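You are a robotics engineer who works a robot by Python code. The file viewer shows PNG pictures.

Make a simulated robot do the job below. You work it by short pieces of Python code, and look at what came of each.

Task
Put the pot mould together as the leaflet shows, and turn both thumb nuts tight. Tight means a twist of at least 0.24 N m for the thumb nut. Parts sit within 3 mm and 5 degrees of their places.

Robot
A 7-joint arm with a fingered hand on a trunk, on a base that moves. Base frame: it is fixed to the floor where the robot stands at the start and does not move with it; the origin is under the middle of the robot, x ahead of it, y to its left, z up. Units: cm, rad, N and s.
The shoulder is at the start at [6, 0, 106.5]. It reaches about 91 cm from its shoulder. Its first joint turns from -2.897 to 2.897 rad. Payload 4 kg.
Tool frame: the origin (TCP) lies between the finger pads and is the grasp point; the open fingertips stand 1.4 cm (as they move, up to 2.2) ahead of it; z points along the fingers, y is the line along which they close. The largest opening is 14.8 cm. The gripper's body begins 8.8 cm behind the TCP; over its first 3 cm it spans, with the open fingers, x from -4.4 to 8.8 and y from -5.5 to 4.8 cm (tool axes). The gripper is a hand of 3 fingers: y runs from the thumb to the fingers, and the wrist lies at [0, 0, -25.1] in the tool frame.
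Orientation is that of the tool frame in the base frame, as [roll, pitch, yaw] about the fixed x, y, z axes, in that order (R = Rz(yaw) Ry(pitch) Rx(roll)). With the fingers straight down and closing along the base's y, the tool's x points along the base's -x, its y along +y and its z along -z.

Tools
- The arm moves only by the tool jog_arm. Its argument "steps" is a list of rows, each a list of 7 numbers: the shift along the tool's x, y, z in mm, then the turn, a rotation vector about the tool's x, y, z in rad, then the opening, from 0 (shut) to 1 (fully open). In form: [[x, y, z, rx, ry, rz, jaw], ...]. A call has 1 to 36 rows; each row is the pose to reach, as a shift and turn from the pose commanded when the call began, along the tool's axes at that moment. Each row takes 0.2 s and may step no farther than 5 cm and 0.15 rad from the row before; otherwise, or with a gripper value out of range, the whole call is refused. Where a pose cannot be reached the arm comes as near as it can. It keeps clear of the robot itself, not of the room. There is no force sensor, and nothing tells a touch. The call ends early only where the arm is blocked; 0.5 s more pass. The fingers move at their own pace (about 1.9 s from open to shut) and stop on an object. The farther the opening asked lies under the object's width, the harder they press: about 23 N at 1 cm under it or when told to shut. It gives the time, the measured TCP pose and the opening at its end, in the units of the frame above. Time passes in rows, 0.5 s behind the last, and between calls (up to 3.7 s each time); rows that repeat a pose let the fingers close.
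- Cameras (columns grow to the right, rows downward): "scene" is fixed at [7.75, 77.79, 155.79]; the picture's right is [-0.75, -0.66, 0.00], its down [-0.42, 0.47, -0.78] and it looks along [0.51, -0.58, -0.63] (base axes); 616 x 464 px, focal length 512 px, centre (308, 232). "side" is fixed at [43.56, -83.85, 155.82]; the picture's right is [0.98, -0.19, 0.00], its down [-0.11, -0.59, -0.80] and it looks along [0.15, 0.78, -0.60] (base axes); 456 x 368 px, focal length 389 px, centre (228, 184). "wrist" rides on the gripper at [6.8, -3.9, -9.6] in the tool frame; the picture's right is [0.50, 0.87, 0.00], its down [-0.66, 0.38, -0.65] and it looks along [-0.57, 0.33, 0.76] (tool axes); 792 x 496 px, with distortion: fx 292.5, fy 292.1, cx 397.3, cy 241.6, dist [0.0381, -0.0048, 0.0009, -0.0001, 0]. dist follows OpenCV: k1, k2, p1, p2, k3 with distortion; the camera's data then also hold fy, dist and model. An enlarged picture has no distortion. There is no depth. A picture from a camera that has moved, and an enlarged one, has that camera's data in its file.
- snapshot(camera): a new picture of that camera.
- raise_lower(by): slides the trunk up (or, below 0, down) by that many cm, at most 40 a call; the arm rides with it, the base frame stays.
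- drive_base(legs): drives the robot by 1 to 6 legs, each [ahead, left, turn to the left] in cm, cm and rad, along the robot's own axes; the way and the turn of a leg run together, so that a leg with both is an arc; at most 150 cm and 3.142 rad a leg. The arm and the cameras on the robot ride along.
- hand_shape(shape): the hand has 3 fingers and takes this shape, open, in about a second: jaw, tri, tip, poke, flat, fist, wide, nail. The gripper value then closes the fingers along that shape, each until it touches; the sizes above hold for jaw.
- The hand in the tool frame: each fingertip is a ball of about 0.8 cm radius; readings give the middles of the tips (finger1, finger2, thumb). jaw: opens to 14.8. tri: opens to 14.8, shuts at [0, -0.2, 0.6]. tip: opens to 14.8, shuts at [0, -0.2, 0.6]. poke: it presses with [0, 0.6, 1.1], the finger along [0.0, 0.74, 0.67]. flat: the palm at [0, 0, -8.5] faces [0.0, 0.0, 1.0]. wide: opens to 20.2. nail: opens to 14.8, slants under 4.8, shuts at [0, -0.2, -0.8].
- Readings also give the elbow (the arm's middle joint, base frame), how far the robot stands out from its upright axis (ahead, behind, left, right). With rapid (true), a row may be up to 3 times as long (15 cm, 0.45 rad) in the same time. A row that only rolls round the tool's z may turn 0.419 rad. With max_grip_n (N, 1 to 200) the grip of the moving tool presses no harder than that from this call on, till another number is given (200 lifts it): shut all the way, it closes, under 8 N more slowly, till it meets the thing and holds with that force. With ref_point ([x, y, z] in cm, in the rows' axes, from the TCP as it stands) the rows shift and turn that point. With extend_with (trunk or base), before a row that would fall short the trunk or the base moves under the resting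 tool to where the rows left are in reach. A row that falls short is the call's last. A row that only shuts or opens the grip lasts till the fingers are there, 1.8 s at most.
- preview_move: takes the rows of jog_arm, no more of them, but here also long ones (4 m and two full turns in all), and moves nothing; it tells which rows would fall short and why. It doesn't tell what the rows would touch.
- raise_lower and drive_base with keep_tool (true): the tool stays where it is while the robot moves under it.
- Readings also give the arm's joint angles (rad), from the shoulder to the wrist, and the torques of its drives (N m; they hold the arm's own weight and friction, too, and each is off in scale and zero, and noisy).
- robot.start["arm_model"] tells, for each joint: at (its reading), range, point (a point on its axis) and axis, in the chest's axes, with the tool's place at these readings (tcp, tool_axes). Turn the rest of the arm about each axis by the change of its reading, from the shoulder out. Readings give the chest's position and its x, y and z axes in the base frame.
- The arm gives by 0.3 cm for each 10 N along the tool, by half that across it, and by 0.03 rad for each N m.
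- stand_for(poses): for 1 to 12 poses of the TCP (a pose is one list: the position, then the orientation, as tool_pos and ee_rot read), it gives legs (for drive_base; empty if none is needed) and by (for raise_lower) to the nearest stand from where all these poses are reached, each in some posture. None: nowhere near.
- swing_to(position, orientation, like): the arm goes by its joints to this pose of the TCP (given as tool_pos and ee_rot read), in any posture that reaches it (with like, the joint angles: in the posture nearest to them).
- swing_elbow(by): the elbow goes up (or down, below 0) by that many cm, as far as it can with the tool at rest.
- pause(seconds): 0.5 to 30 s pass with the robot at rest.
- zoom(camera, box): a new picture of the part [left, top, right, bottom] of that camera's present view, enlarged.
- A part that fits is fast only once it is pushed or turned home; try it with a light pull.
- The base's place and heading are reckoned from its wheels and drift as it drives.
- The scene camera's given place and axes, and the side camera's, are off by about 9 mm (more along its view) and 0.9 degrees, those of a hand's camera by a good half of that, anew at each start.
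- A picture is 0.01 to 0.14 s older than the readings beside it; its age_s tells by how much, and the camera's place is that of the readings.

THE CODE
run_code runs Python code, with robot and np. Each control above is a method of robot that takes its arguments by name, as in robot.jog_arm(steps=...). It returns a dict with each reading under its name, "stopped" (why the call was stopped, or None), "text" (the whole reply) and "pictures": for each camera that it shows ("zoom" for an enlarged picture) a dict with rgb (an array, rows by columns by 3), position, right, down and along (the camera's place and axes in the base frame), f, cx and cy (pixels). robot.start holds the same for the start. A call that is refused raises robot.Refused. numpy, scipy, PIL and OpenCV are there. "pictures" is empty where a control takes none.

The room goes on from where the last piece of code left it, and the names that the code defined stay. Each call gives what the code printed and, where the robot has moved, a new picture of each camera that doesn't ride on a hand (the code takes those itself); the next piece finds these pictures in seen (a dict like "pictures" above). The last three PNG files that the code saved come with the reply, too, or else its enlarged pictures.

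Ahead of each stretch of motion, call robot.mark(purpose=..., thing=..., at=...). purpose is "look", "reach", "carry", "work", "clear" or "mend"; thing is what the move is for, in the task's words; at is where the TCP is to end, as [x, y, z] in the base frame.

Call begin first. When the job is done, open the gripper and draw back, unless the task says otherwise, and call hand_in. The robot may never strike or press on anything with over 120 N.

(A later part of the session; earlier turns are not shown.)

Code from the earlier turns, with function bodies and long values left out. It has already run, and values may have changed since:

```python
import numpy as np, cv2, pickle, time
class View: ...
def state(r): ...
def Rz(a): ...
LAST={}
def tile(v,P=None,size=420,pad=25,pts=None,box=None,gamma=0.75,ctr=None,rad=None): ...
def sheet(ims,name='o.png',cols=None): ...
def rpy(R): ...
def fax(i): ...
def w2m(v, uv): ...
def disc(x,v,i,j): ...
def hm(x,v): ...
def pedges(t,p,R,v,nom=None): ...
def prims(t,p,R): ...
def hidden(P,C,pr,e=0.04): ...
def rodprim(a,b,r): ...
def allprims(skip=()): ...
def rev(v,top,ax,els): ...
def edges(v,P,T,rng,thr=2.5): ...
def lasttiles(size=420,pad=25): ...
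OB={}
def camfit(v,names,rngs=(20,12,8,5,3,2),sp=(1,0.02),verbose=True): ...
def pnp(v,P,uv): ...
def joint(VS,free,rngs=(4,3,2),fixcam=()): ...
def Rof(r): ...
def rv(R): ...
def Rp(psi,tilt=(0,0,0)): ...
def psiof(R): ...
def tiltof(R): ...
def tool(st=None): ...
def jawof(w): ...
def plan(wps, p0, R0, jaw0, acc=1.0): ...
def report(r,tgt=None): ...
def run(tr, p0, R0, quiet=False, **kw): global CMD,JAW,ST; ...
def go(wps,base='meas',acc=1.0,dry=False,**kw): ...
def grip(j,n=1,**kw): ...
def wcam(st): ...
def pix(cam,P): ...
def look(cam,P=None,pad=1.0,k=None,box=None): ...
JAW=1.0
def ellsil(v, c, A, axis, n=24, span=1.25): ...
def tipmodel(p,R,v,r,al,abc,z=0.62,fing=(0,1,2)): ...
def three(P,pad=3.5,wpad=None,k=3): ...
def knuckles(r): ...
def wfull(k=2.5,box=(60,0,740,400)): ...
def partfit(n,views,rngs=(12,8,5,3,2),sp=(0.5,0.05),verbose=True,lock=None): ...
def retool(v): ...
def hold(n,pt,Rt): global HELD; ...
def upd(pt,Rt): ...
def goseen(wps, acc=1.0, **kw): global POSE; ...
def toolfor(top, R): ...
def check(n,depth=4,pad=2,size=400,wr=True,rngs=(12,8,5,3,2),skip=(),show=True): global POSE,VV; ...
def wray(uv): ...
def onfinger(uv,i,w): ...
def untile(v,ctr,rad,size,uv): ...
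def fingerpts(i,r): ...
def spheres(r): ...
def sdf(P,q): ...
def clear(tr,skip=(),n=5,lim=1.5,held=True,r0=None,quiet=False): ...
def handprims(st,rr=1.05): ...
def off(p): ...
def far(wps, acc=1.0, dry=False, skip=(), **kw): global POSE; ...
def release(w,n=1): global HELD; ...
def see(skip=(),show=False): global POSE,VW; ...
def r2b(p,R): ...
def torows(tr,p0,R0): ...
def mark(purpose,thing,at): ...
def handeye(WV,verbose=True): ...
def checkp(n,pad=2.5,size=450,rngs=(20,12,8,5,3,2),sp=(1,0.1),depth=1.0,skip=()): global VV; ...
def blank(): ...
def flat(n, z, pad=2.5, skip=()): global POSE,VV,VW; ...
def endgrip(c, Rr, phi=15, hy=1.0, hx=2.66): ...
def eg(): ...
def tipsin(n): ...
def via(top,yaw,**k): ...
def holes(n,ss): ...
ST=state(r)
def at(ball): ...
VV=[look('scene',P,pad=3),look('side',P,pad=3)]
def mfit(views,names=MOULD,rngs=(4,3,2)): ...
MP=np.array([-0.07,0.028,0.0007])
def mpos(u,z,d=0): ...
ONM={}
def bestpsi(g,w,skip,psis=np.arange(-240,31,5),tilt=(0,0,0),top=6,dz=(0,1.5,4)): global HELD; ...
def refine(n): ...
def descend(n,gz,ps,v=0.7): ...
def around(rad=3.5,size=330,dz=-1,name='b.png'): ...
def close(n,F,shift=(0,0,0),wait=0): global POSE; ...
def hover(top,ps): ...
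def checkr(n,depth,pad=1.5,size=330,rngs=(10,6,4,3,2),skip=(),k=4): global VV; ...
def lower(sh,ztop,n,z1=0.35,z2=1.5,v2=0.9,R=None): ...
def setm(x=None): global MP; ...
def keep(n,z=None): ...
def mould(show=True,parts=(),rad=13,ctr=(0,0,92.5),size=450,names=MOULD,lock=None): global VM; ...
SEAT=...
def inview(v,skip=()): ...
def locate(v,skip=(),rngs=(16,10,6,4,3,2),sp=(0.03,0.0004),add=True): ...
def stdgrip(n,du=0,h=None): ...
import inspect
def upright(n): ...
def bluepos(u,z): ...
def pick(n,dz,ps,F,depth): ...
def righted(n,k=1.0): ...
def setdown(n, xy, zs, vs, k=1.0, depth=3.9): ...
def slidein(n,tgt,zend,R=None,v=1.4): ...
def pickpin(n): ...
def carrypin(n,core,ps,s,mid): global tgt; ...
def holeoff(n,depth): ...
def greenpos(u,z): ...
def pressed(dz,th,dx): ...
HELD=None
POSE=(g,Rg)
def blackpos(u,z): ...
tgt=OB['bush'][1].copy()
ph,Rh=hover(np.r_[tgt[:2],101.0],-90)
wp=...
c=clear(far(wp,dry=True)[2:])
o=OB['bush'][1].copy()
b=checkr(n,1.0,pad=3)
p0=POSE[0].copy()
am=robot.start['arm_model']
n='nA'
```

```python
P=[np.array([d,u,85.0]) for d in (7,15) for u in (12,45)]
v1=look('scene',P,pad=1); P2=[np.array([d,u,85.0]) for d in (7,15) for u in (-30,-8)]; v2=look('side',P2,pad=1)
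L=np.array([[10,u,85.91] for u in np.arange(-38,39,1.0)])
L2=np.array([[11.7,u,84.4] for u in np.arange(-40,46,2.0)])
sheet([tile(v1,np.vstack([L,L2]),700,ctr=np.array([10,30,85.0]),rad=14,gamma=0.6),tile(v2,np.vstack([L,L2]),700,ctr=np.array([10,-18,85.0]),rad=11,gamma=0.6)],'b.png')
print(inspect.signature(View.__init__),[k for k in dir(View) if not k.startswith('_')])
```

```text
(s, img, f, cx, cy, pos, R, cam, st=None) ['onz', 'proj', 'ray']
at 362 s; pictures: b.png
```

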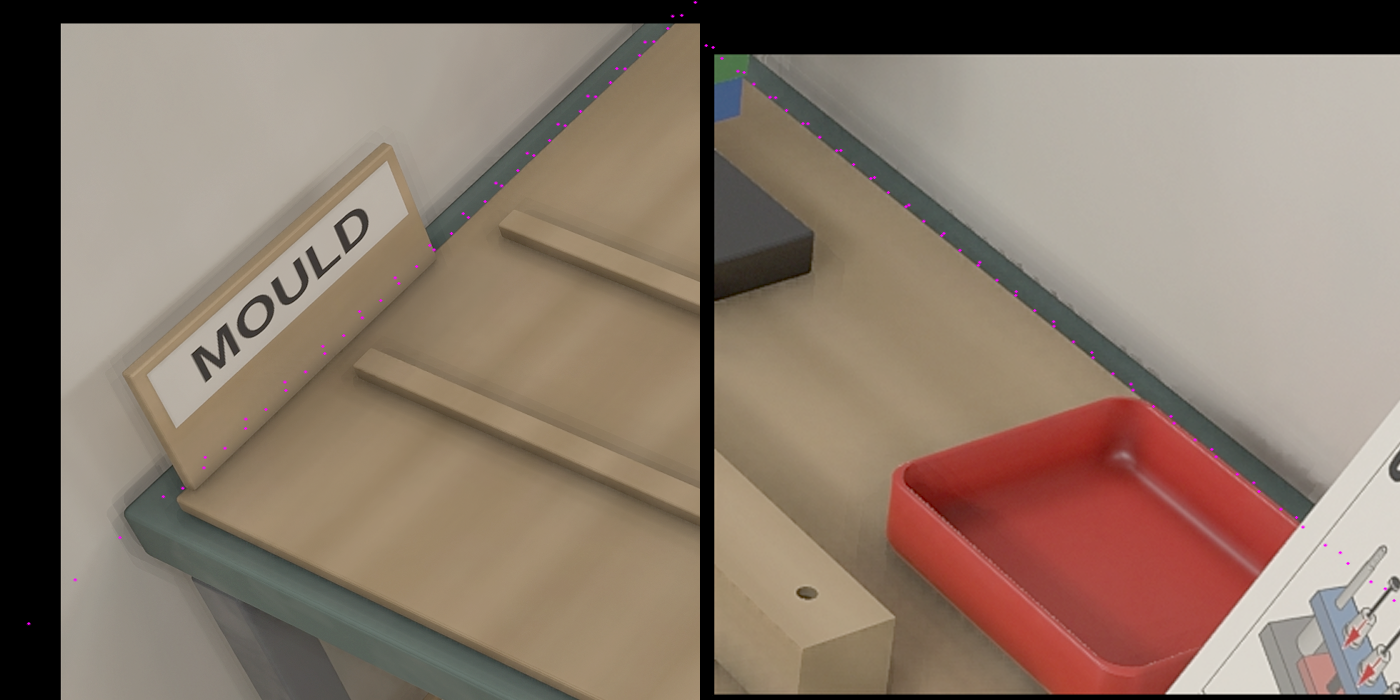

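```python
g=OB[n][1]+[0,0,0.12]
wp=[dict(p=p0+[0,0,1.8],v=3,r=0.7),dict(p=np.array([-9,3,101.8]),R=Rp(-55),jaw=jawof(5.2),r=3.5),dict(p=g+[0,0,6],R=Rp(0),jaw=jawof(4.8),r=2),dict(p=g+[0,0,2.0],v=3)]
c=clear(far(wp,dry=True)[2:]); clear([(g+[0,0,z],Rp(0),jawof(4.8)) for z in (1,0)],skip=[n]); assert c>0.4
mark('reach','thumb nut',g)
far(wp)
see(); refine(n)
mould(parts=['black','ring','bush'],lock=[3,4],rad=12,ctr=(0,0,94.5))
```

```text
clear (18 rows): ['ring 0.65 f2.0@0', 'bush 0.75 f1.0@3', 'black 0.87 f0.0@0', 'nA 1.36 f2.0@17']
  clear (16 rows): ['bush 0.75 f1.0@1', 'ring 1.01 f1.0@0', 'black 1.27 f1.0@7', 'nA 1.36 f2.0@15']
  clear (2 rows): ['board 0.30 f0.0@1', 'base 1.39 f1.0@1']
  clear (18 rows): ['ring 0.65 f2.0@0', 'bush 0.75 f1.0@3', 'black 0.87 f0.0@0', 'nA 1.36 f2.0@17']
t=365.9 tcp [-11.092  10.835  89.697] psi -0.18 tilt [-0.001 -0.004] w=4.63 q7=-1.66 | off cmd [-0.109  0.069  0.125] [-0.001 -0.003 -0.002]
  seen tcp [-11.013  10.774  89.676] psi -0.20 tilt [ 0.    -0.003] | minus reading [ 0.079 -0.061 -0.021] [ 0.001  0.    -0.   ] minus cmd [-0.03   0.008  0.104] inl 217/323 0.61 sd 0.005
  nA by hand camera [-0.013  0.014  0.   ] [0.003 0.003] 130
  fit [-0.074  0.065  0.002] sd [0.004 0.005 0.   ]  inl ['72/427 0.34', '116/427 0.30']
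  black at [-0.158  0.122 98.216] tilt [ 0. -0.] yaw 1.5734 sd [0.006 0.006 0.005 0.    0.   ] ['68/79 0.43', '133/147 0.23']
    off its seat [-0.085  0.057  0.006]
  ring at [-0.2    0.16  99.206] tilt [ 0. -0.]  sd [0.008 0.012 0.008 0.    0.   ] ['5/6 0.23', '111/115 0.21']
    off its seat [-0.127  0.095 -0.004]
  bush at [-0.311  0.285 99.579] tilt [ 0. -0.]  sd [0.236 0.381 0.214 0.    0.   ] ['0/0 -1.00', '15/36 1.51']
    off its seat [-0.237  0.22   0.059]
at 366 s; pictures: scene, side, b.png
```

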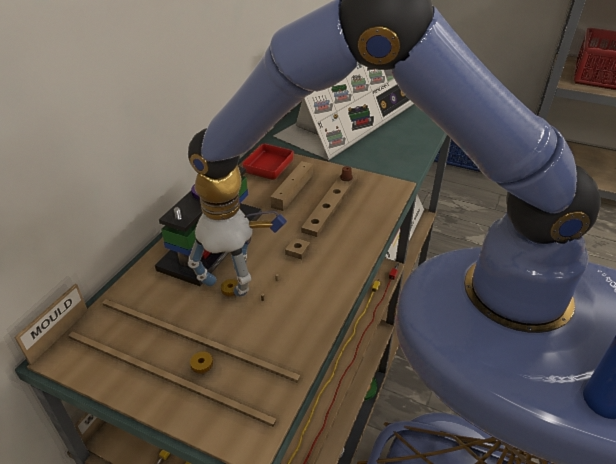

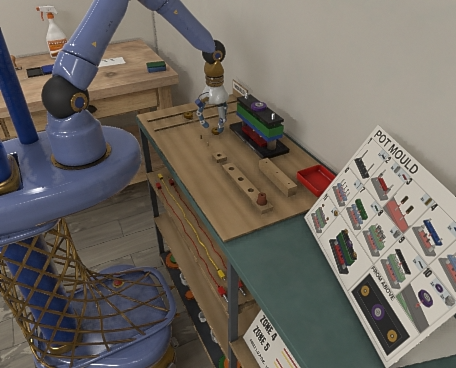

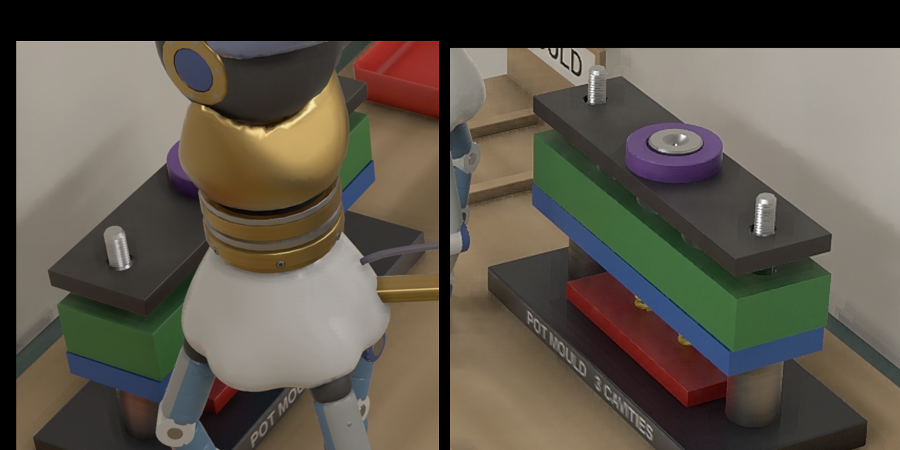

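```python
ONM['bush']=(0.06,99.53,0,-0.08); setm()
pick(n,0.12,0,8,1.6)
p0=POSE[0].copy(); tgt=OB['PL'][1].copy()
ph,Rh=hover(np.r_[tgt[:2],102.1],48)
wp=[dict(p=p0+[0,0,2],v=2.0,r=0.5),dict(p=p0+[0,0,13],R=Rp(25),r=3),dict(p=ph+[-1,0,1.8],R=Rh,r=1.2),dict(p=ph,v=1.8)]
c=clear(far(wp,dry=True)[2:]); assert c>0.4 and np.abs(HELD[1][:2]).max()<0.25 and abs(HELD[1][2]-0.12)<0.2
mark('carry','thumb nut',hover(np.r_[tgt[:2],101.5],48)[0])
far(wp)
print(ST['fingertips'],ST['joint angles'],ST['joint torques'],ST['stands out'])
b=checkr(n,1.6,pad=2.5)
print(tgt-b, tgt-OB[n][1])
```

```text
t=367.3 tcp [-10.859  10.769  87.708] psi 0.22 tilt [-0.003 -0.001] w=4.63 q7=-1.67 | off cmd [ 0.042 -0.021  0.168] [-0.003 -0.003  0.002]
  seen tcp [-10.897  10.835  87.683] psi 0.26 tilt [-0.002 -0.001] | minus reading [-0.037  0.066 -0.025] [0.001 0.    0.001] minus cmd [0.005 0.045 0.142] inl 160/268 0.76 sd 0.006
  miss [0.03  0.037 0.038]
t=368.5 tcp [-10.866  10.781  87.698] psi 0.22 tilt [-0.003 -0.001] w=2.80 q7=-1.67 | off cmd [ 0.035 -0.009  0.157] [-0.003 -0.003  0.002]
   tips [[1.98, 1.2, 0.57], [-2.01, 1.12, 0.64], [0.01, -2.03, 0.62]]
  seen tcp [-10.927  10.888  87.644] psi 0.20 tilt [-0.002 -0.   ] | minus reading [-0.06   0.107 -0.053] [ 0.001  0.    -0.   ] minus cmd [-0.025  0.098  0.104] inl 142/184 0.63 sd 0.008
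  nA at [-10.985  10.961  87.539] tilt [-0.004 -0.004]  sd [0.004 0.003 0.004 0.004 0.004] ['77/85 0.43', '75/75 0.26', '43/95 1.16']
  in hand [0.058 0.073 0.105] tilt [0.004 0.001]
  bottom [-10.978  10.955  85.939]
  in hand [0.058 0.073 0.105] tilt [-0.    -0.002]
  clear (12 rows): ['board 0.82 held@0', 'PL 0.87 held@11']
  clear (10 rows): ['PL 0.87 held@9']
  clear (12 rows): ['board 0.82 held@0', 'PL 0.87 held@11']
t=371.2 tcp [ -0.128   8.574 102.345] psi 48.01 tilt [ 0.    -0.004] w=2.85 q7=-2.38 | off cmd [-0.102 -0.01   0.245] [-0.    -0.003  0.001]
[[1.98, 1.2, 0.57], [-1.88, 1.24, 0.6], [0.01, -2.03, 0.62]] [-0.26, 0.775, -0.265, 1.168, 0.194, 1.22, -2.384] [-0.89, -13.81, -2.56, -5.56, 0.07, -0.07, -0.01] [68.5, 30.7, 33.2, 30.0]
  seen tcp [ -0.073   8.53  102.343] psi 48.01 tilt [-0.    -0.004] | minus reading [ 0.055 -0.044 -0.002] [-0. -0.  0.] minus cmd [-0.047 -0.053  0.243] inl 54/65 0.41 sd 0.015
  nA at [ -0.147   8.561 102.246] tilt [0.005 0.008]  sd [0.003 0.003 0.003 0.003 0.003] ['94/99 0.31', '85/86 0.22', '54/95 0.80']
  in hand [0.026 0.076 0.097] tilt [-0.005 -0.012]
  bottom [ -0.16    8.569 100.646]
[ 0.069  0.095 -0.646] [ 0.056  0.102 -2.246]
at 371 s; pictures: scene, side, b.png
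```

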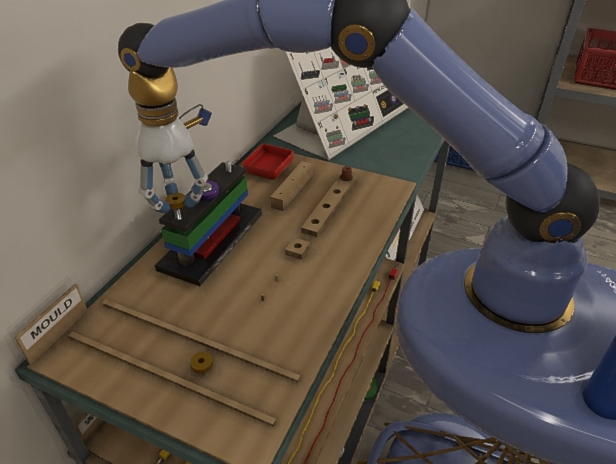

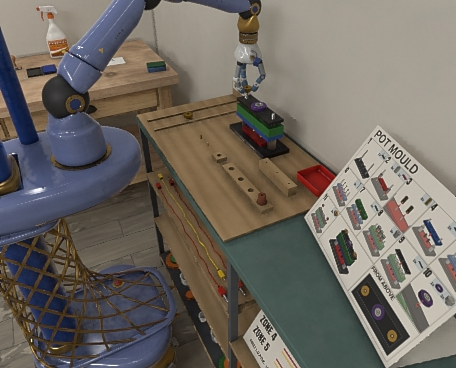

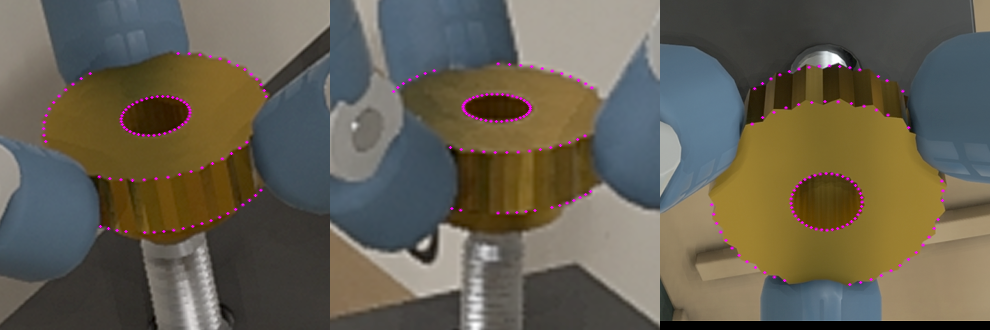

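```python
o=OB['PL'][1].copy(); vs=[look('scene',[o,o-[0,0,2]],pad=1.5),look('side',[o,o-[0,0,2]],pad=1.5)]
partfit('PL',vs,rngs=(4,3,2),lock=[2,3,4]); print(OB['PL'][1]-o); tgt=OB['PL'][1].copy()
if np.abs(tgt-o).max()>0.08: tgt=o; OB['PL'][1]=o
upright(n); d=tgt-OB[n][1]
lower(d[:2]+[0.01,0],101.35,n,z1=0.35,z2=2,v2=0.3)
b=checkr(n,1.6,pad=2.5); print(tgt-b)
```

```text
PL at [ -0.089   8.659 100.   ] tilt [-0. -0.]  sd [0.007 0.009 0.    0.    0.   ] ['24/24 0.60', '20/22 0.09']
[ 0.002 -0.004 -0.   ]
  in hand [0.026 0.076 0.097] tilt [-0.003 -0.003]
t=372.3 tcp [ -0.01    8.698 101.234] psi 48.01 tilt [-0.001 -0.002] w=2.91 q7=-2.38 | off cmd [-0.049  0.016  0.03 ] [-0.002 -0.002  0.001]
   [[1.98, 1.2, 0.57], [-1.97, 1.05, 0.59], [0.01, -2.03, 0.62]] [-0.58, -13.91, -1.99, -5.96, 0.36, -0.18, -0.05]
  seen tcp [  0.025   8.716 101.233] psi 48.01 tilt [-0.001 -0.003] | minus reading [ 0.036  0.019 -0.001] [-0. -0.  0.] minus cmd [-0.014  0.035  0.029] inl 45/53 0.29 sd 0.014
  nA at [ -0.059   8.743 101.154] tilt [-0.011  0.003]  sd [0.003 0.003 0.003 0.003 0.003] ['90/100 0.24', '86/87 0.16', '62/95 0.72']
  in hand [0.037 0.081 0.079] tilt [-0.011  0.002]
  bottom [-0.065  8.726 99.554]
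[-0.024 -0.067  0.446]
at 372 s; pictures: scene, side, b.png
```

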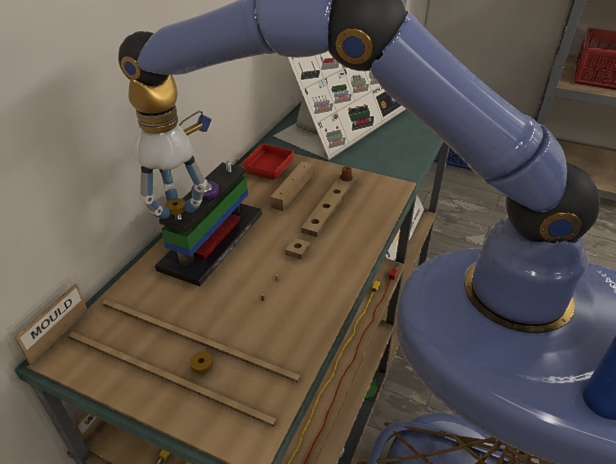

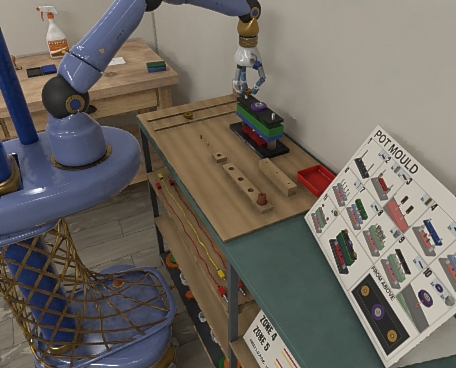

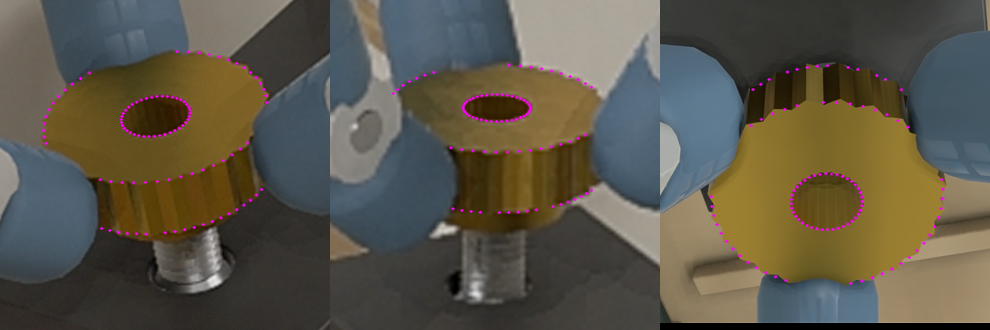

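```python
upright(n)
goseen([dict(p=POSE[0]+[-0.07,-0.06,-0.45],v=0.2)]); PC=POSE
print(ST['fingertips'],ST['joint torques'])
b=checkr(n,1.6,pad=2.5); print(tgt-b, POSE[0]-PC[0])
```

```text
in hand [0.037 0.081 0.079] tilt [-0.001 -0.003]
t=373.2 tcp [ -0.141   8.566 100.78 ] psi 48.01 tilt [ 0.    -0.004] w=2.92 q7=-2.38 | off cmd [-0.109 -0.056  0.026] [-0.    -0.003  0.001]
[[1.98, 1.2, 0.57], [-1.97, 1.05, 0.59], [0.01, -2.03, 0.62]] [0.59, -13.46, -2.78, -5.36, -0.12, 0.1, -0.06]
  seen tcp [ -0.076   8.58  100.834] psi 48.01 tilt [ 0.    -0.004] | minus reading [0.065 0.014 0.054] [ 0. -0.  0.] minus cmd [-0.044 -0.042  0.08 ] inl 53/56 0.37 sd 0.012
  nA at [ -0.158   8.624 100.743] tilt [ 0.    -0.003]  sd [0.003 0.003 0.003 0.003 0.003] ['88/100 0.21', '86/87 0.18', '59/96 0.83']
  in hand [0.022 0.09  0.091] tilt [-0.    -0.001]
  bottom [-0.152  8.625 99.143]
[0.063 0.035 0.857] [-0.032 -0.076  0.051]
at 373 s; pictures: scene, side, b.png
```

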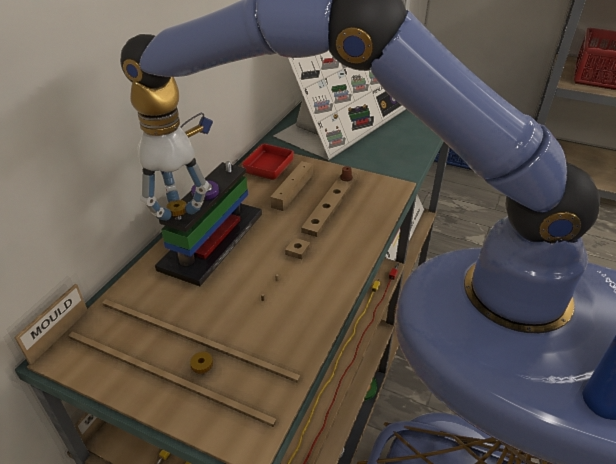

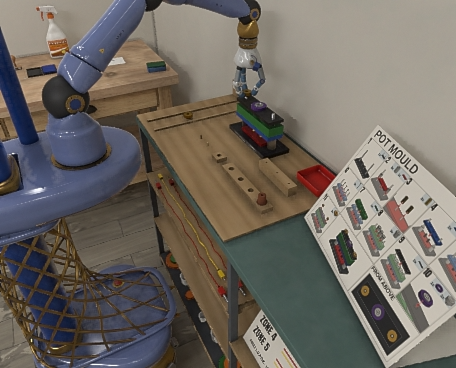

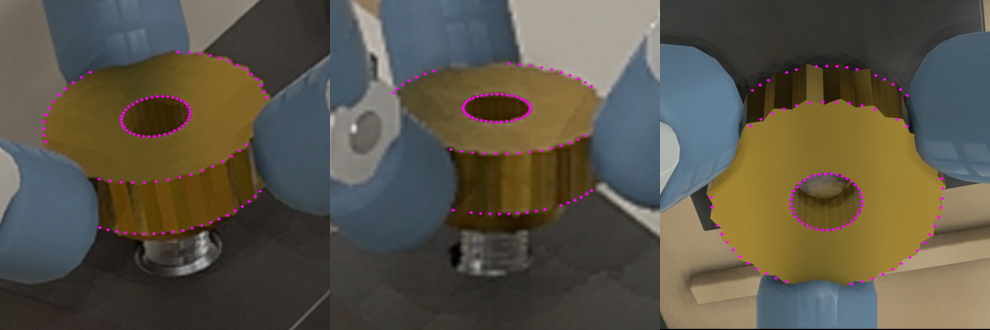

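```python
upright(n)
goseen([dict(p=POSE[0]+[0.04,0.03,-0.65],v=0.25)]); PC=POSE
print(ST['fingertips'],ST['joint torques'])
b=checkr(n,1.6,pad=2.5); print(tgt-b, POSE[0]-PC[0])
```

```text
in hand [0.022 0.09  0.091] tilt [-0.003 -0.003]
t=374.1 tcp [  0.124   8.691 100.386] psi 48.01 tilt [-0.001 -0.006] w=2.92 q7=-2.38 | off cmd [0.118 0.039 0.282] [-0.001 -0.005  0.001]
[[1.98, 1.2, 0.57], [-1.97, 1.05, 0.59], [0.01, -2.03, 0.62]] [0.14, -11.55, -2.21, -4.04, -0.02, -0.13, -0.04]
  seen tcp [ -0.028   8.629 100.431] psi 48.01 tilt [-0.001 -0.006] | minus reading [-0.152 -0.062  0.045] [-0.  0.  0.] minus cmd [-0.033 -0.023  0.328] inl 45/55 0.30 sd 0.012
  nA at [ -0.116   8.655 100.441] tilt [-0.002 -0.002]  sd [0.003 0.003 0.003 0.003 0.003] ['94/103 0.25', '92/93 0.17', '59/99 0.81']
  in hand [ 0.04   0.083 -0.01 ] tilt [-0.004 -0.002]
  bottom [-0.113  8.652 98.841]
[0.024 0.008 1.159] [0.009 0.019 0.247]
at 374 s; pictures: scene, side, b.png
```

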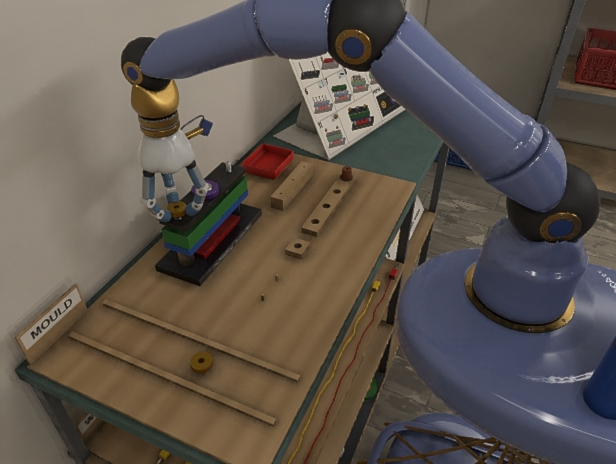

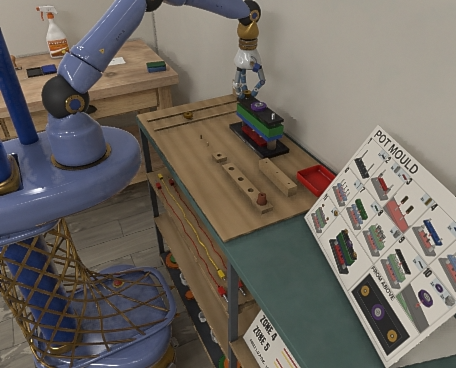

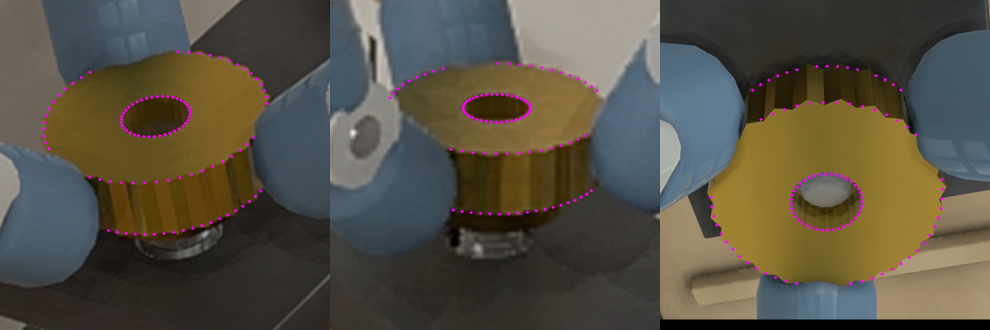

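```python
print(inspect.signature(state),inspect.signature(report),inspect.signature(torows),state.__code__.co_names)
def rollrows(A,step=0.41):
    m=max(1,int(np.ceil(abs(A)/step+1.0))); w=np.ones(m)
    if m>2: w[0]=w[-1]=0.5
    return np.cumsum(w)/w.sum()*A
def rolltr(A,jaw=None,dz=0.0,p=None,R=None,step=0.41):
    p=POSE[0] if p is None else p; R=POSE[1] if R is None else R; a=rollrows(A,step)
    return [(p+R[:,2]*dz*x/A,R@Rz(x),JAW if jaw is None else jaw) for x in a]
tr=rolltr(np.radians(223))
rows=torows(tr,POSE[0],POSE[1]); print(np.round(rows,3))
print(robot.preview_move(steps=[list(map(float,r)) for r in rows])['text'][:900])
blank()
```

```text
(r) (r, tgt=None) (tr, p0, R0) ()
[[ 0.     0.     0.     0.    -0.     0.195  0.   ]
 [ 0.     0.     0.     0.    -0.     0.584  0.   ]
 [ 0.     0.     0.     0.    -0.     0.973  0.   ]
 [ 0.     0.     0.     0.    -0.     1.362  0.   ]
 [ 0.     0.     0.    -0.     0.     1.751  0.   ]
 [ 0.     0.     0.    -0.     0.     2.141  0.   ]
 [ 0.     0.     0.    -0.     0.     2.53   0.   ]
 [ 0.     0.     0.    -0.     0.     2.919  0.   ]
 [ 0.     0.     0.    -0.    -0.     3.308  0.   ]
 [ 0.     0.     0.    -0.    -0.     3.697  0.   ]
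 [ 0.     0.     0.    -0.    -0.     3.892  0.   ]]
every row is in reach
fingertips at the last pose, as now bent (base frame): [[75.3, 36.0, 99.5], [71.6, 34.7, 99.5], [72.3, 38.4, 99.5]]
at 374 s; pictures: scene, side, b.png
```

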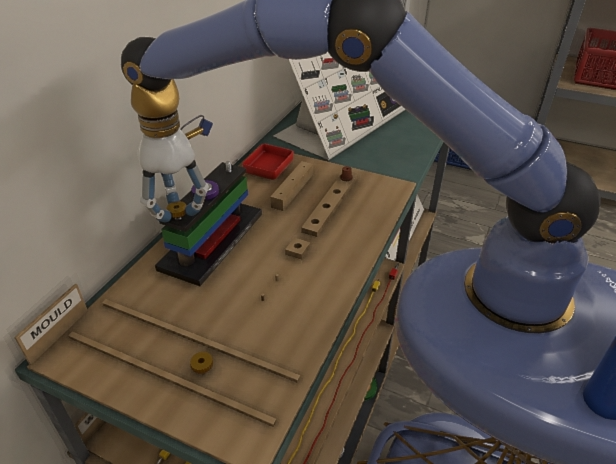

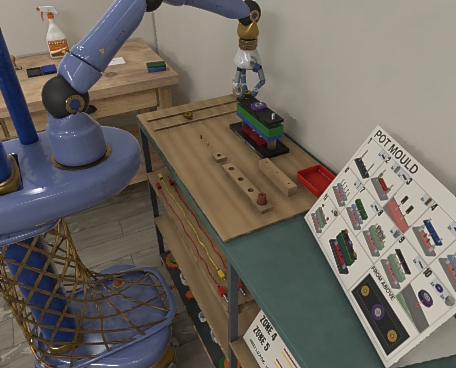

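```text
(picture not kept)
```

```python
def nutfit(n,show=True,size=330):
    # the nut by the two fixed cameras
    p=OB[n][1]; P=[p,p-[0,0,2.5]]; vs=[look('scene',P,pad=2.5),look('side',P,pad=2.5)]
    partfit(n,vs,rngs=(10,6,4,3,2))
    if show: sheet([tile(v,LAST['model'](LAST['x'],v)[0][m[2]],size,ctr=OB[n][1]-[0,0,1],rad=3.2) for v,m in zip(vs,LAST['M'])],'b.png')
    return vs
mark('work','thumb nut',POSE[0])
run(tr,POSE[0],POSE[1]); POSE=tr[-1][:2]
print(ST['fingertips'],ST['joint angles'],ST['joint torques'],ST['stands out'])
HELD=None; OB[n][1][2]-=0.08; nutfit(n)
```

```text
t=376.7 tcp [ -0.188   8.851 100.285] psi -175.00 tilt [0.001 0.007] w=2.95 q7=1.18 | off cmd [-0.194  0.199  0.181] [0.    0.008 0.001]
[[1.94, 1.19, 0.61], [-1.97, 1.05, 0.59], [-0.01, -2.15, 0.61]] [-0.606, 1.007, -1.007, 1.182, 0.819, 1.361, 1.183] [1.32, -12.46, -7.94, -3.98, -0.16, -0.8, -0.01] [72.4, 30.7, 33.2, 30.0]
  nA at [ -0.121   8.663 100.348] tilt [-0.003  0.001]  sd [0.006 0.005 0.005 0.004 0.004] ['86/92 0.27', '79/85 0.21']
at 377 s; pictures: scene, side, b.png
```

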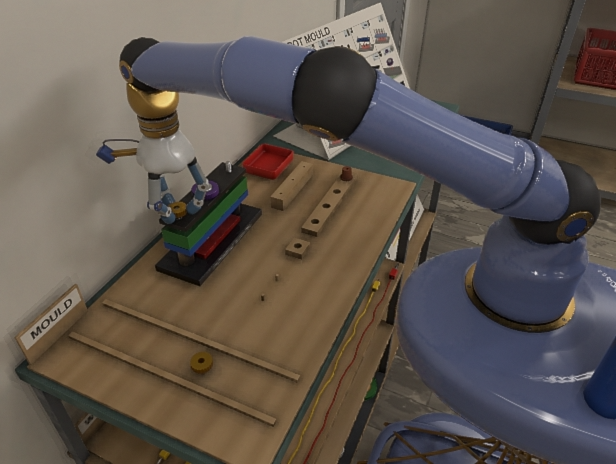

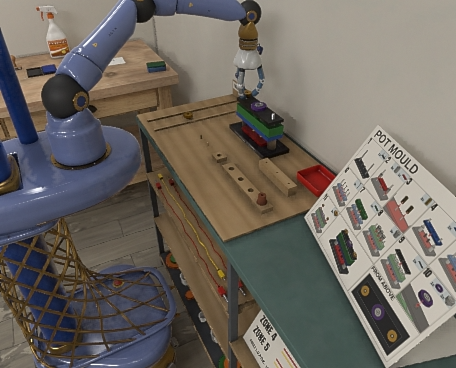

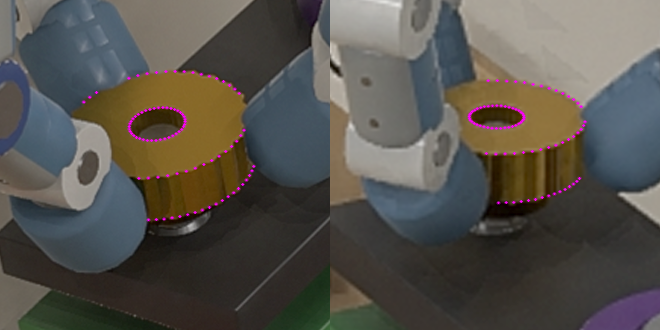

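```python
def cycle(back,fwd,F=9,w=4.6,shift=(0,0,0),quiet=False):
    global POSE
    p,R=POSE; q=p+np.asarray(shift,float); j=jawof(w)
    tr=[(p,R,j)]
    if np.abs(shift).max()>0.02: tr.append((q,R,j))
    tr+=rolltr(-np.radians(back),j,p=q,R=R); R1=tr[-1][1]
    tr.append((q,R1,0.0))
    if fwd: tr+=rolltr(np.radians(fwd),0.0,p=q,R=R1)
    run(tr,p,R,max_grip_n=F); POSE=tr[-1][:2]
    print('   ',ST['fingertips'],ST['joint torques'],'q3',ST['joint angles'][2])
cycle(223,223); OB[n][1][2]-=0.09; nutfit(n)
```

```text
t=384.0 tcp [ -0.163   8.792 100.103] psi -175.34 tilt [0.003 0.006] w=2.80 q7=1.18 | off cmd [-0.168  0.139 -0.   ] [ 0.002  0.006 -0.005]
    [[1.91, 1.16, 0.57], [-1.95, 0.92, 0.59], [-0.01, -2.15, 0.61]] [-0.69, -15.18, -9.36, -5.55, 0.65, -0.62, -0.04] q3 -1.011
  nA at [ -0.115   8.661 100.25 ] tilt [-0.005 -0.002]  sd [0.006 0.005 0.005 0.004 0.004] ['80/85 0.28', '79/82 0.14']
at 384 s; pictures: scene, side, b.png
```

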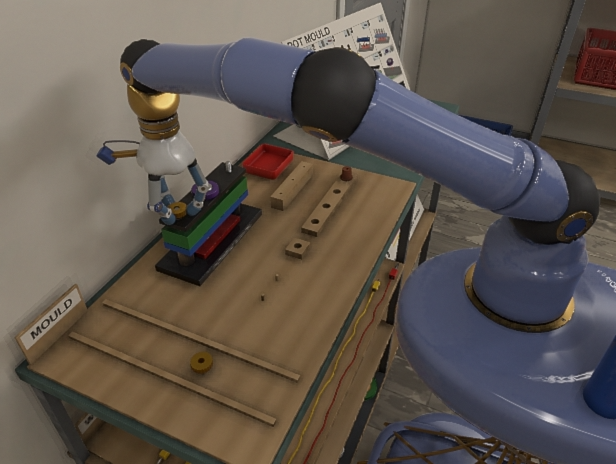

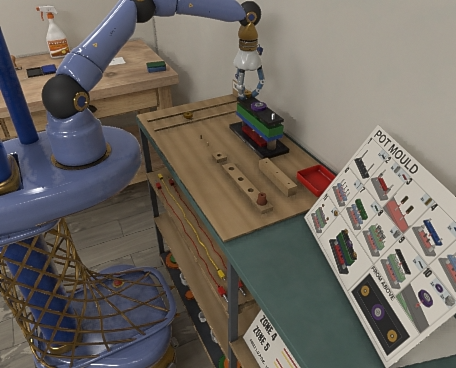

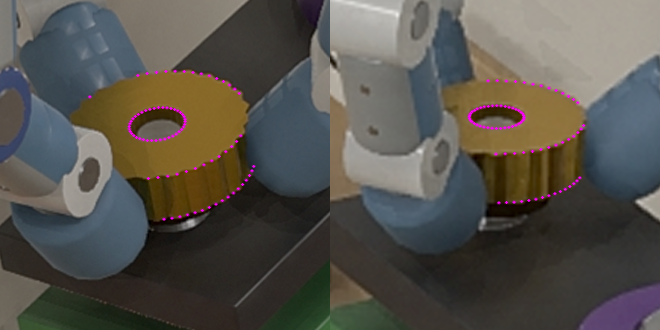

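```python
for i in range(4):
    z0=OB[n][1][2]
    cycle(223,223,shift=(0,0,-0.1) if i==2 else (0,0,0)); OB[n][1][2]-=0.09; nutfit(n)
    if not (0.06<z0-OB[n][1][2]<0.13) or abs(ST['joint torques'][6])>0.15 or np.hypot(*(OB[n][1]-tgt)[:2])>0.15: print('stop'); break
```

```text
t=391.4 tcp [ -0.173   8.753 100.133] psi -175.11 tilt [ 0.001 -0.002] w=3.01 q7=1.18 | off cmd [-0.179  0.1    0.03 ] [ 0.001 -0.001 -0.001]
    [[1.91, 1.16, 0.57], [-1.94, 1.1, 0.61], [-0.01, -2.15, 0.61]] [1.08, -14.31, -8.59, -4.88, 0.1, -0.71, -0.05] q3 -1.005
  nA at [ -0.115   8.662 100.158] tilt [-0.002 -0.001]  sd [0.006 0.005 0.004 0.004 0.004] ['83/89 0.31', '83/83 0.10']
t=398.7 tcp [ -0.018   8.71  100.043] psi -175.40 tilt [0.002 0.001] w=2.90 q7=1.18 | off cmd [-0.023  0.057 -0.061] [ 0.002  0.001 -0.006]
    [[1.86, 1.06, 0.59], [-2.13, 1.07, 0.54], [-0.05, -2.05, 0.58]] [-0.82, -14.14, -7.87, -4.7, 0.61, -0.72, -0.02] q3 -1.014
  nA at [ -0.104   8.652 100.056] tilt [-0.008 -0.004]  sd [0.006 0.006 0.005 0.004 0.005] ['85/89 0.29', '64/82 0.22']
t=406.1 tcp [ -0.21    8.658 100.012] psi -175.34 tilt [0.004 0.004] w=2.94 q7=1.18 | off cmd [-0.215  0.006  0.009] [ 0.004  0.004 -0.005]
    [[1.85, 1.11, 0.63], [-1.95, 1.04, 0.65], [0.02, -2.36, 0.63]] [0.87, -13.83, -9.5, -4.28, -0.1, -0.73, 0.01] q3 -1.021
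  nA at [-0.119  8.666 99.972] tilt [-0.003  0.005]  sd [0.007 0.006 0.005 0.004 0.004] ['80/94 0.44', '73/80 0.20']
t=413.4 tcp [ -0.211   8.732 100.002] psi -175.17 tilt [0.004 0.006] w=2.81 q7=1.18 | off cmd [-0.216  0.079 -0.001] [ 0.003  0.006 -0.002]
    [[1.96, 1.1, 0.62], [-1.95, 1.04, 0.65], [0.01, -2.16, 0.61]] [0.09, -14.42, -9.3, -5.42, 0.34, -0.64, -0.02] q3 -1.009
  nA at [-0.109  8.654 99.882] tilt [-0.003 -0.002]  sd [0.007 0.006 0.005 0.004 0.005] ['74/79 0.40', '60/63 0.11']
at 413 s; pictures: scene, side, b.png
```

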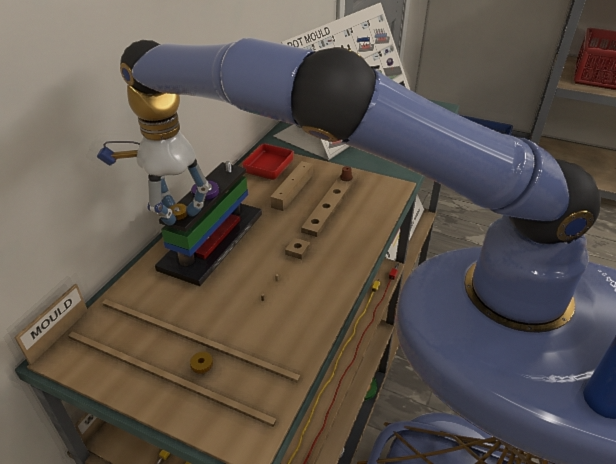

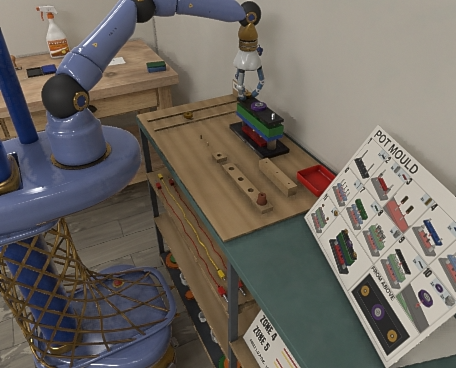

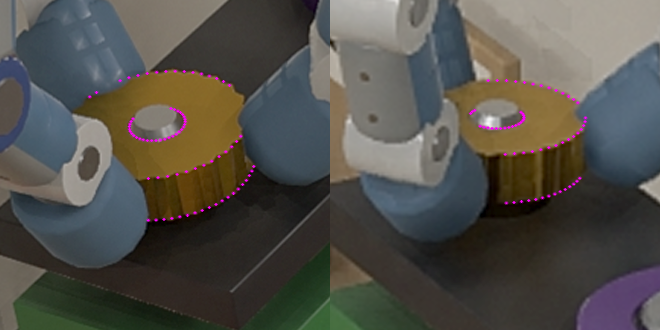

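```python
def turn(deg,**kw):
    global POSE
    tr=rolltr(np.radians(deg),step=0.3); run(tr,POSE[0],POSE[1],quiet=True,**kw); POSE=tr[-1][:2]
    print('  psi %.1f'%psiof(POSE[1]),'T7',ST['joint torques'][6],ST['joint torques'],ST['fingertips'],'q7',ST['joint angles'][6]); return ST['joint torques'][6]
cycle(223,95,F=16,shift=(-0.04,0,-0.06)); OB[n][1][2]-=0.04; nutfit(n)
T=ST['joint torques'][6]
for i in range(5):
    if abs(T)>0.13: break
    T=turn(22)
nutfit(n)
```

```text
t=420.1 tcp [-0.098  8.533 99.891] psi -47.46 tilt [-0.001 -0.001] w=2.71 q7=-0.88 | off cmd [-0.063 -0.12  -0.052] [-0.001 -0.    -0.007]
    [[1.93, 1.1, 0.57], [-1.84, 1.13, 0.59], [0.01, -2.16, 0.61]] [-2.52, -14.7, -4.07, -7.02, 1.21, -0.52, 0.01] q3 -0.618
  nA at [-0.107  8.67  99.84 ] tilt [-0.005  0.002]  sd [0.007 0.007 0.006 0.005 0.005] ['59/73 0.41', '49/51 0.21']
  psi -69.0 T7 -0.02 [-0.75, -14.11, -5.64, -5.93, 0.37, -0.1, -0.02] [[1.97, 1.17, 0.62], [-1.84, 1.13, 0.59], [0.01, -2.16, 0.61]] q7 -0.529
  psi -91.0 T7 0.0 [1.5, -14.01, -7.17, -5.57, -0.15, -0.44, 0.0] [[1.97, 1.17, 0.62], [-1.84, 1.13, 0.59], [0.01, -2.16, 0.61]] q7 -0.187
  psi -113.0 T7 -0.03 [0.22, -14.52, -7.23, -5.36, 0.18, -0.47, -0.03] [[1.97, 1.17, 0.62], [-1.84, 1.13, 0.59], [0.01, -2.16, 0.61]] q7 0.176
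  psi -135.0 T7 -0.02 [-0.31, -13.75, -6.82, -4.54, 0.22, -0.26, -0.02] [[1.97, 1.17, 0.62], [-1.84, 1.13, 0.59], [0.01, -2.16, 0.61]] q7 0.52
  psi -157.0 T7 0.02 [1.56, -14.37, -9.28, -4.61, -0.4, -0.57, 0.02] [[1.98, 0.94, 0.55], [-1.84, 1.13, 0.59], [0.01, -2.16, 0.61]] q7 0.887
  nA at [-0.034  8.656 99.791] tilt [-0.005  0.003]  sd [0.008 0.008 0.007 0.006 0.006] ['47/51 0.32', '40/47 0.23']
at 425 s; pictures: scene, side, b.png
```

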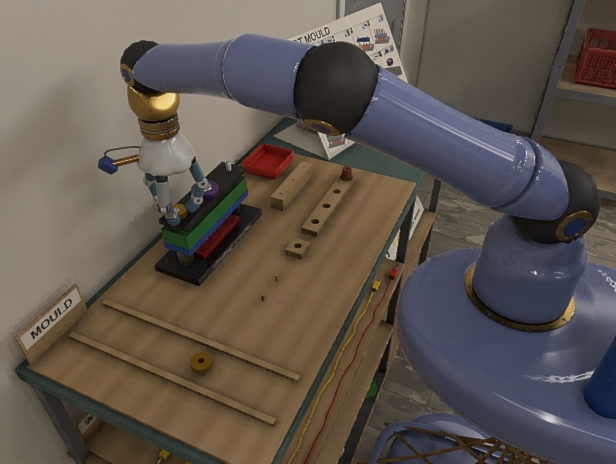

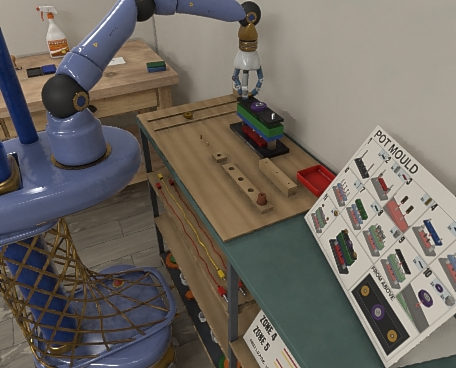

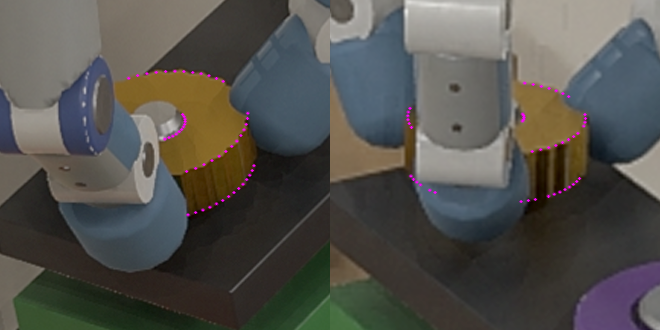

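```python
MP0=MP.copy()
mould(parts=['black','green','blue'],rad=12,ctr=(0,0,94.5),size=600)
print(MP-MP0)
```

```text
fit [-0.042  0.083 -0.001] sd [0.003 0.005 0.   ]  inl ['111/427 0.41', '107/427 0.30']
  black at [-0.124  0.145 98.251] tilt [-0.011 -0.001] yaw 1.5700 sd [0.006 0.007 0.005 0.001 0.001] ['101/126 0.40', '109/126 0.24']
    off its seat [-0.082  0.062  0.041]
  green at [-0.042  0.056 96.002] tilt [0.003 0.008] yaw 1.5776 sd [0.006 0.011 0.006 0.001 0.002] ['92/93 0.25', '106/111 0.18']
    off its seat [-0.    -0.027  0.032]
  blue at [-0.11   0.135 92.949] tilt [0.002 0.001] yaw 1.5702 sd [0.006 0.012 0.006 0.001 0.003] ['90/93 0.38', '92/93 0.18']
    off its seat [-0.068  0.052 -0.021]
[ 0.032  0.017 -0.003]
at 425 s; pictures: b.png
```

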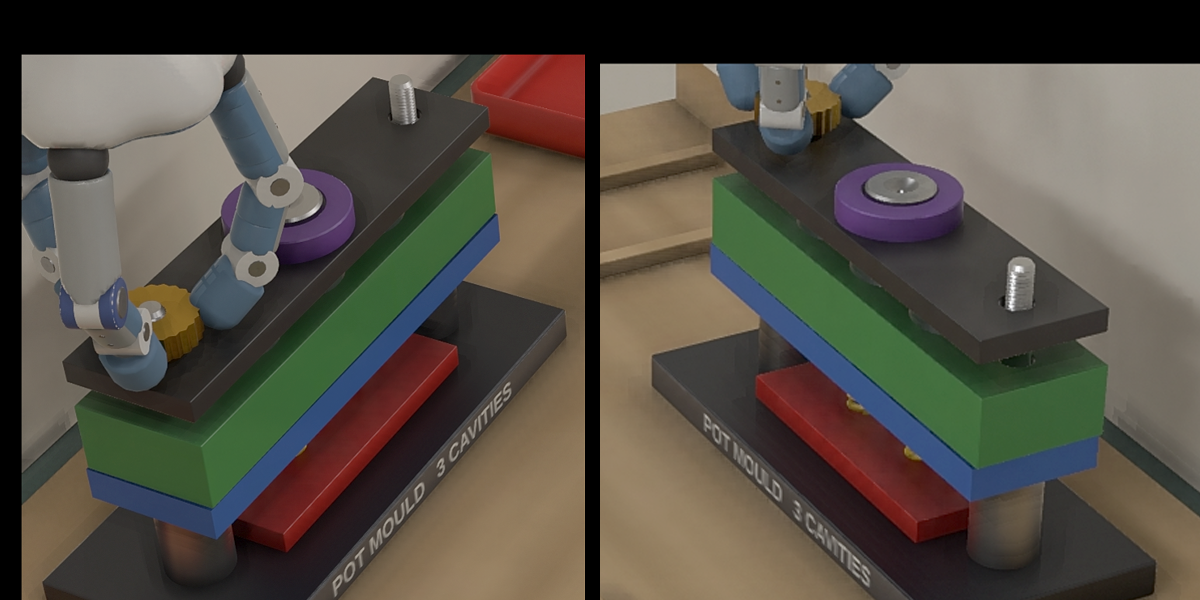

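```python
p0=POSE[0].copy()
mark('clear','thumb nut',p0+[0,0,2])
release(4.6)
SEAT['nA']=(8.6,99.8); keep('nA',99.79); setm()
n='nB'; c=OB[n][1]; P=[c+[a,b,z] for a in(-3,3) for b in (-3,3) for z in (0.5,-1)]
vs=[look('scene',P,pad=1),look('side',P,pad=1)]
partfit(n,vs,rngs=(5,3,2),lock=[3,4])
g=OB[n][1]+[0,0,0.2]
for w in (4.2,4.5): bestpsi(g,w,[n,'board'],psis=np.arange(-120,31,5))
print(psiof(POSE[1])); blank()
```

```text
t=426.8 tcp [ -0.034   8.651 100.002] psi -157.12 tilt [-0.005  0.001] w=4.55 q7=0.89 | off cmd [ 0.001 -0.002  0.059] [-0.005  0.001 -0.001]
   tips [[2.66, 1.49, 0.61], [-2.66, 1.51, 0.68], [-0.04, -3.0, 0.63]]
  nB at [-15.435  26.85   87.535] tilt [ 0. -0.]  sd [0.004 0.004 0.005 0.    0.   ] ['100/127 0.42', '130/130 0.17']
-115:-0.20 -110:-0.18 -105:-0.13 -100:-0.07 -95:0.01 -90:0.09 -85:-0.01 -80:-0.09 -75:-0.15 -70:-0.19 -50:-0.19 -45:-0.15 -40:-0.09 -35:-0.01 -30:0.09 -25:0.08 -20:0.00 -15:-0.06 -10:-0.10 -5:-0.12 0:-0.13 5:-0.12 10:-0.10 15:-0.06 20:0.00 25:0.08 30:0.09
-120:-0.30 -115:-0.29 -110:-0.27 -105:-0.23 -100:-0.18 -95:-0.10 -90:-0.01 -85:-0.11 -80:-0.19 -75:-0.25 -70:-0.28 -65:-0.30 -55:-0.30 -50:-0.28 -45:-0.25 -40:-0.19 -35:-0.11 -30:-0.01 -25:-0.02 -20:-0.10 -15:-0.16 -10:-0.19 -5:-0.22 0:-0.22 5:-0.22 10:-0.19 15:-0.16 20:-0.10 25:-0.02 30:-0.01
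-156.99317652431853
at 427 s; pictures: scene, side, b.png
```

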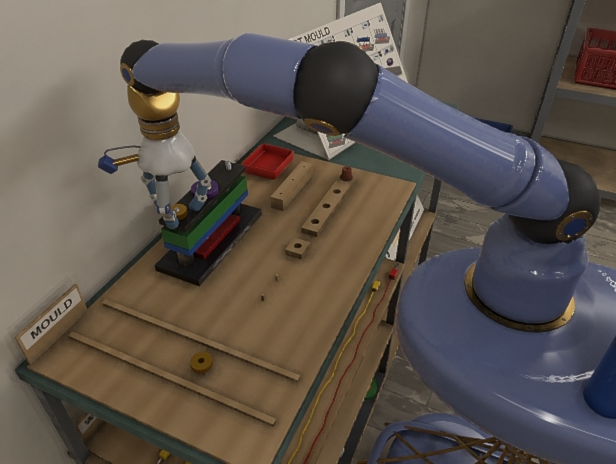

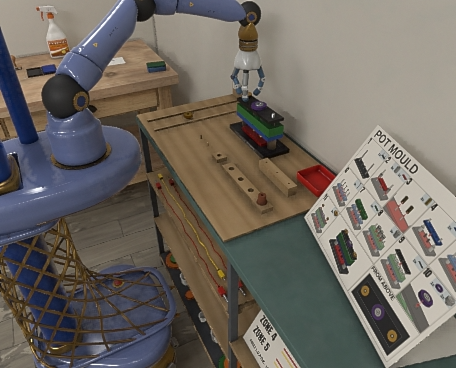

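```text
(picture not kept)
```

```python
wp=[dict(p=p0+[0,0,2.0],v=3,r=0.7),dict(p=p0+[-5,6,3.5],R=Rp(-120),r=3),dict(p=g+[0,0,6],R=Rp(-40),jaw=jawof(4.25),r=2),dict(p=g+[0,0,1.9],R=Rp(-30),v=3)]
c=clear(far(wp,dry=True)[2:]); assert c>0.4
mark('reach','thumb nut',g)
far(wp)
see(); refine(n); print(POSE[0]-g)
blank()
```

```text
clear (21 rows): ['nA 0.72 f2.0@0', 'nB 1.16 f2.0@20', 'black 1.40 f1.0@0']
  clear (19 rows): ['nB 1.16 f2.0@18']
  clear (21 rows): ['nA 0.72 f2.0@0', 'nB 1.16 f2.0@20', 'black 1.40 f1.0@0']
t=431.5 tcp [-15.691  26.769  89.772] psi -30.04 tilt [-0.002  0.   ] w=4.40 q7=-0.83 | off cmd [-0.078 -0.048  0.113] [-0.003  0.001  0.   ]
  seen tcp [-15.626  26.862  89.725] psi -30.00 tilt [-0.002  0.   ] | minus reading [ 0.065  0.092 -0.047] [ 0.    -0.     0.001] minus cmd [-0.013  0.045  0.065] inl 118/181 0.67 sd 0.012
  nB by hand camera [0.001 0.    0.   ] [0.003 0.003] 130
[-0.191  0.011  1.99 ]
at 431 s; pictures: scene, side, b.png
```

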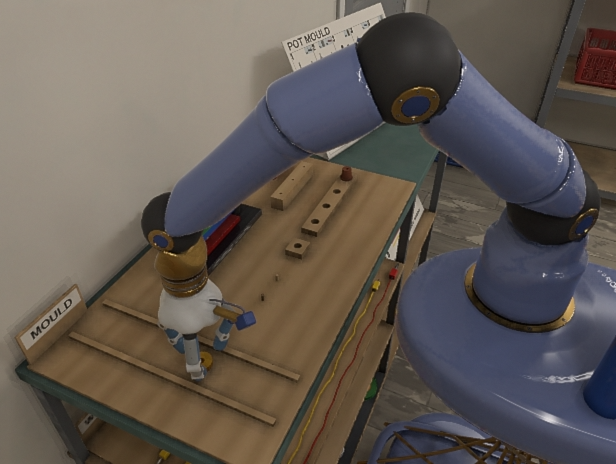

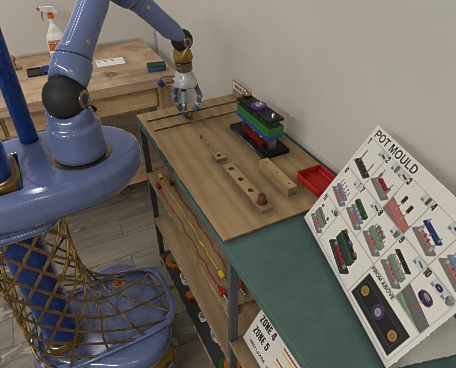

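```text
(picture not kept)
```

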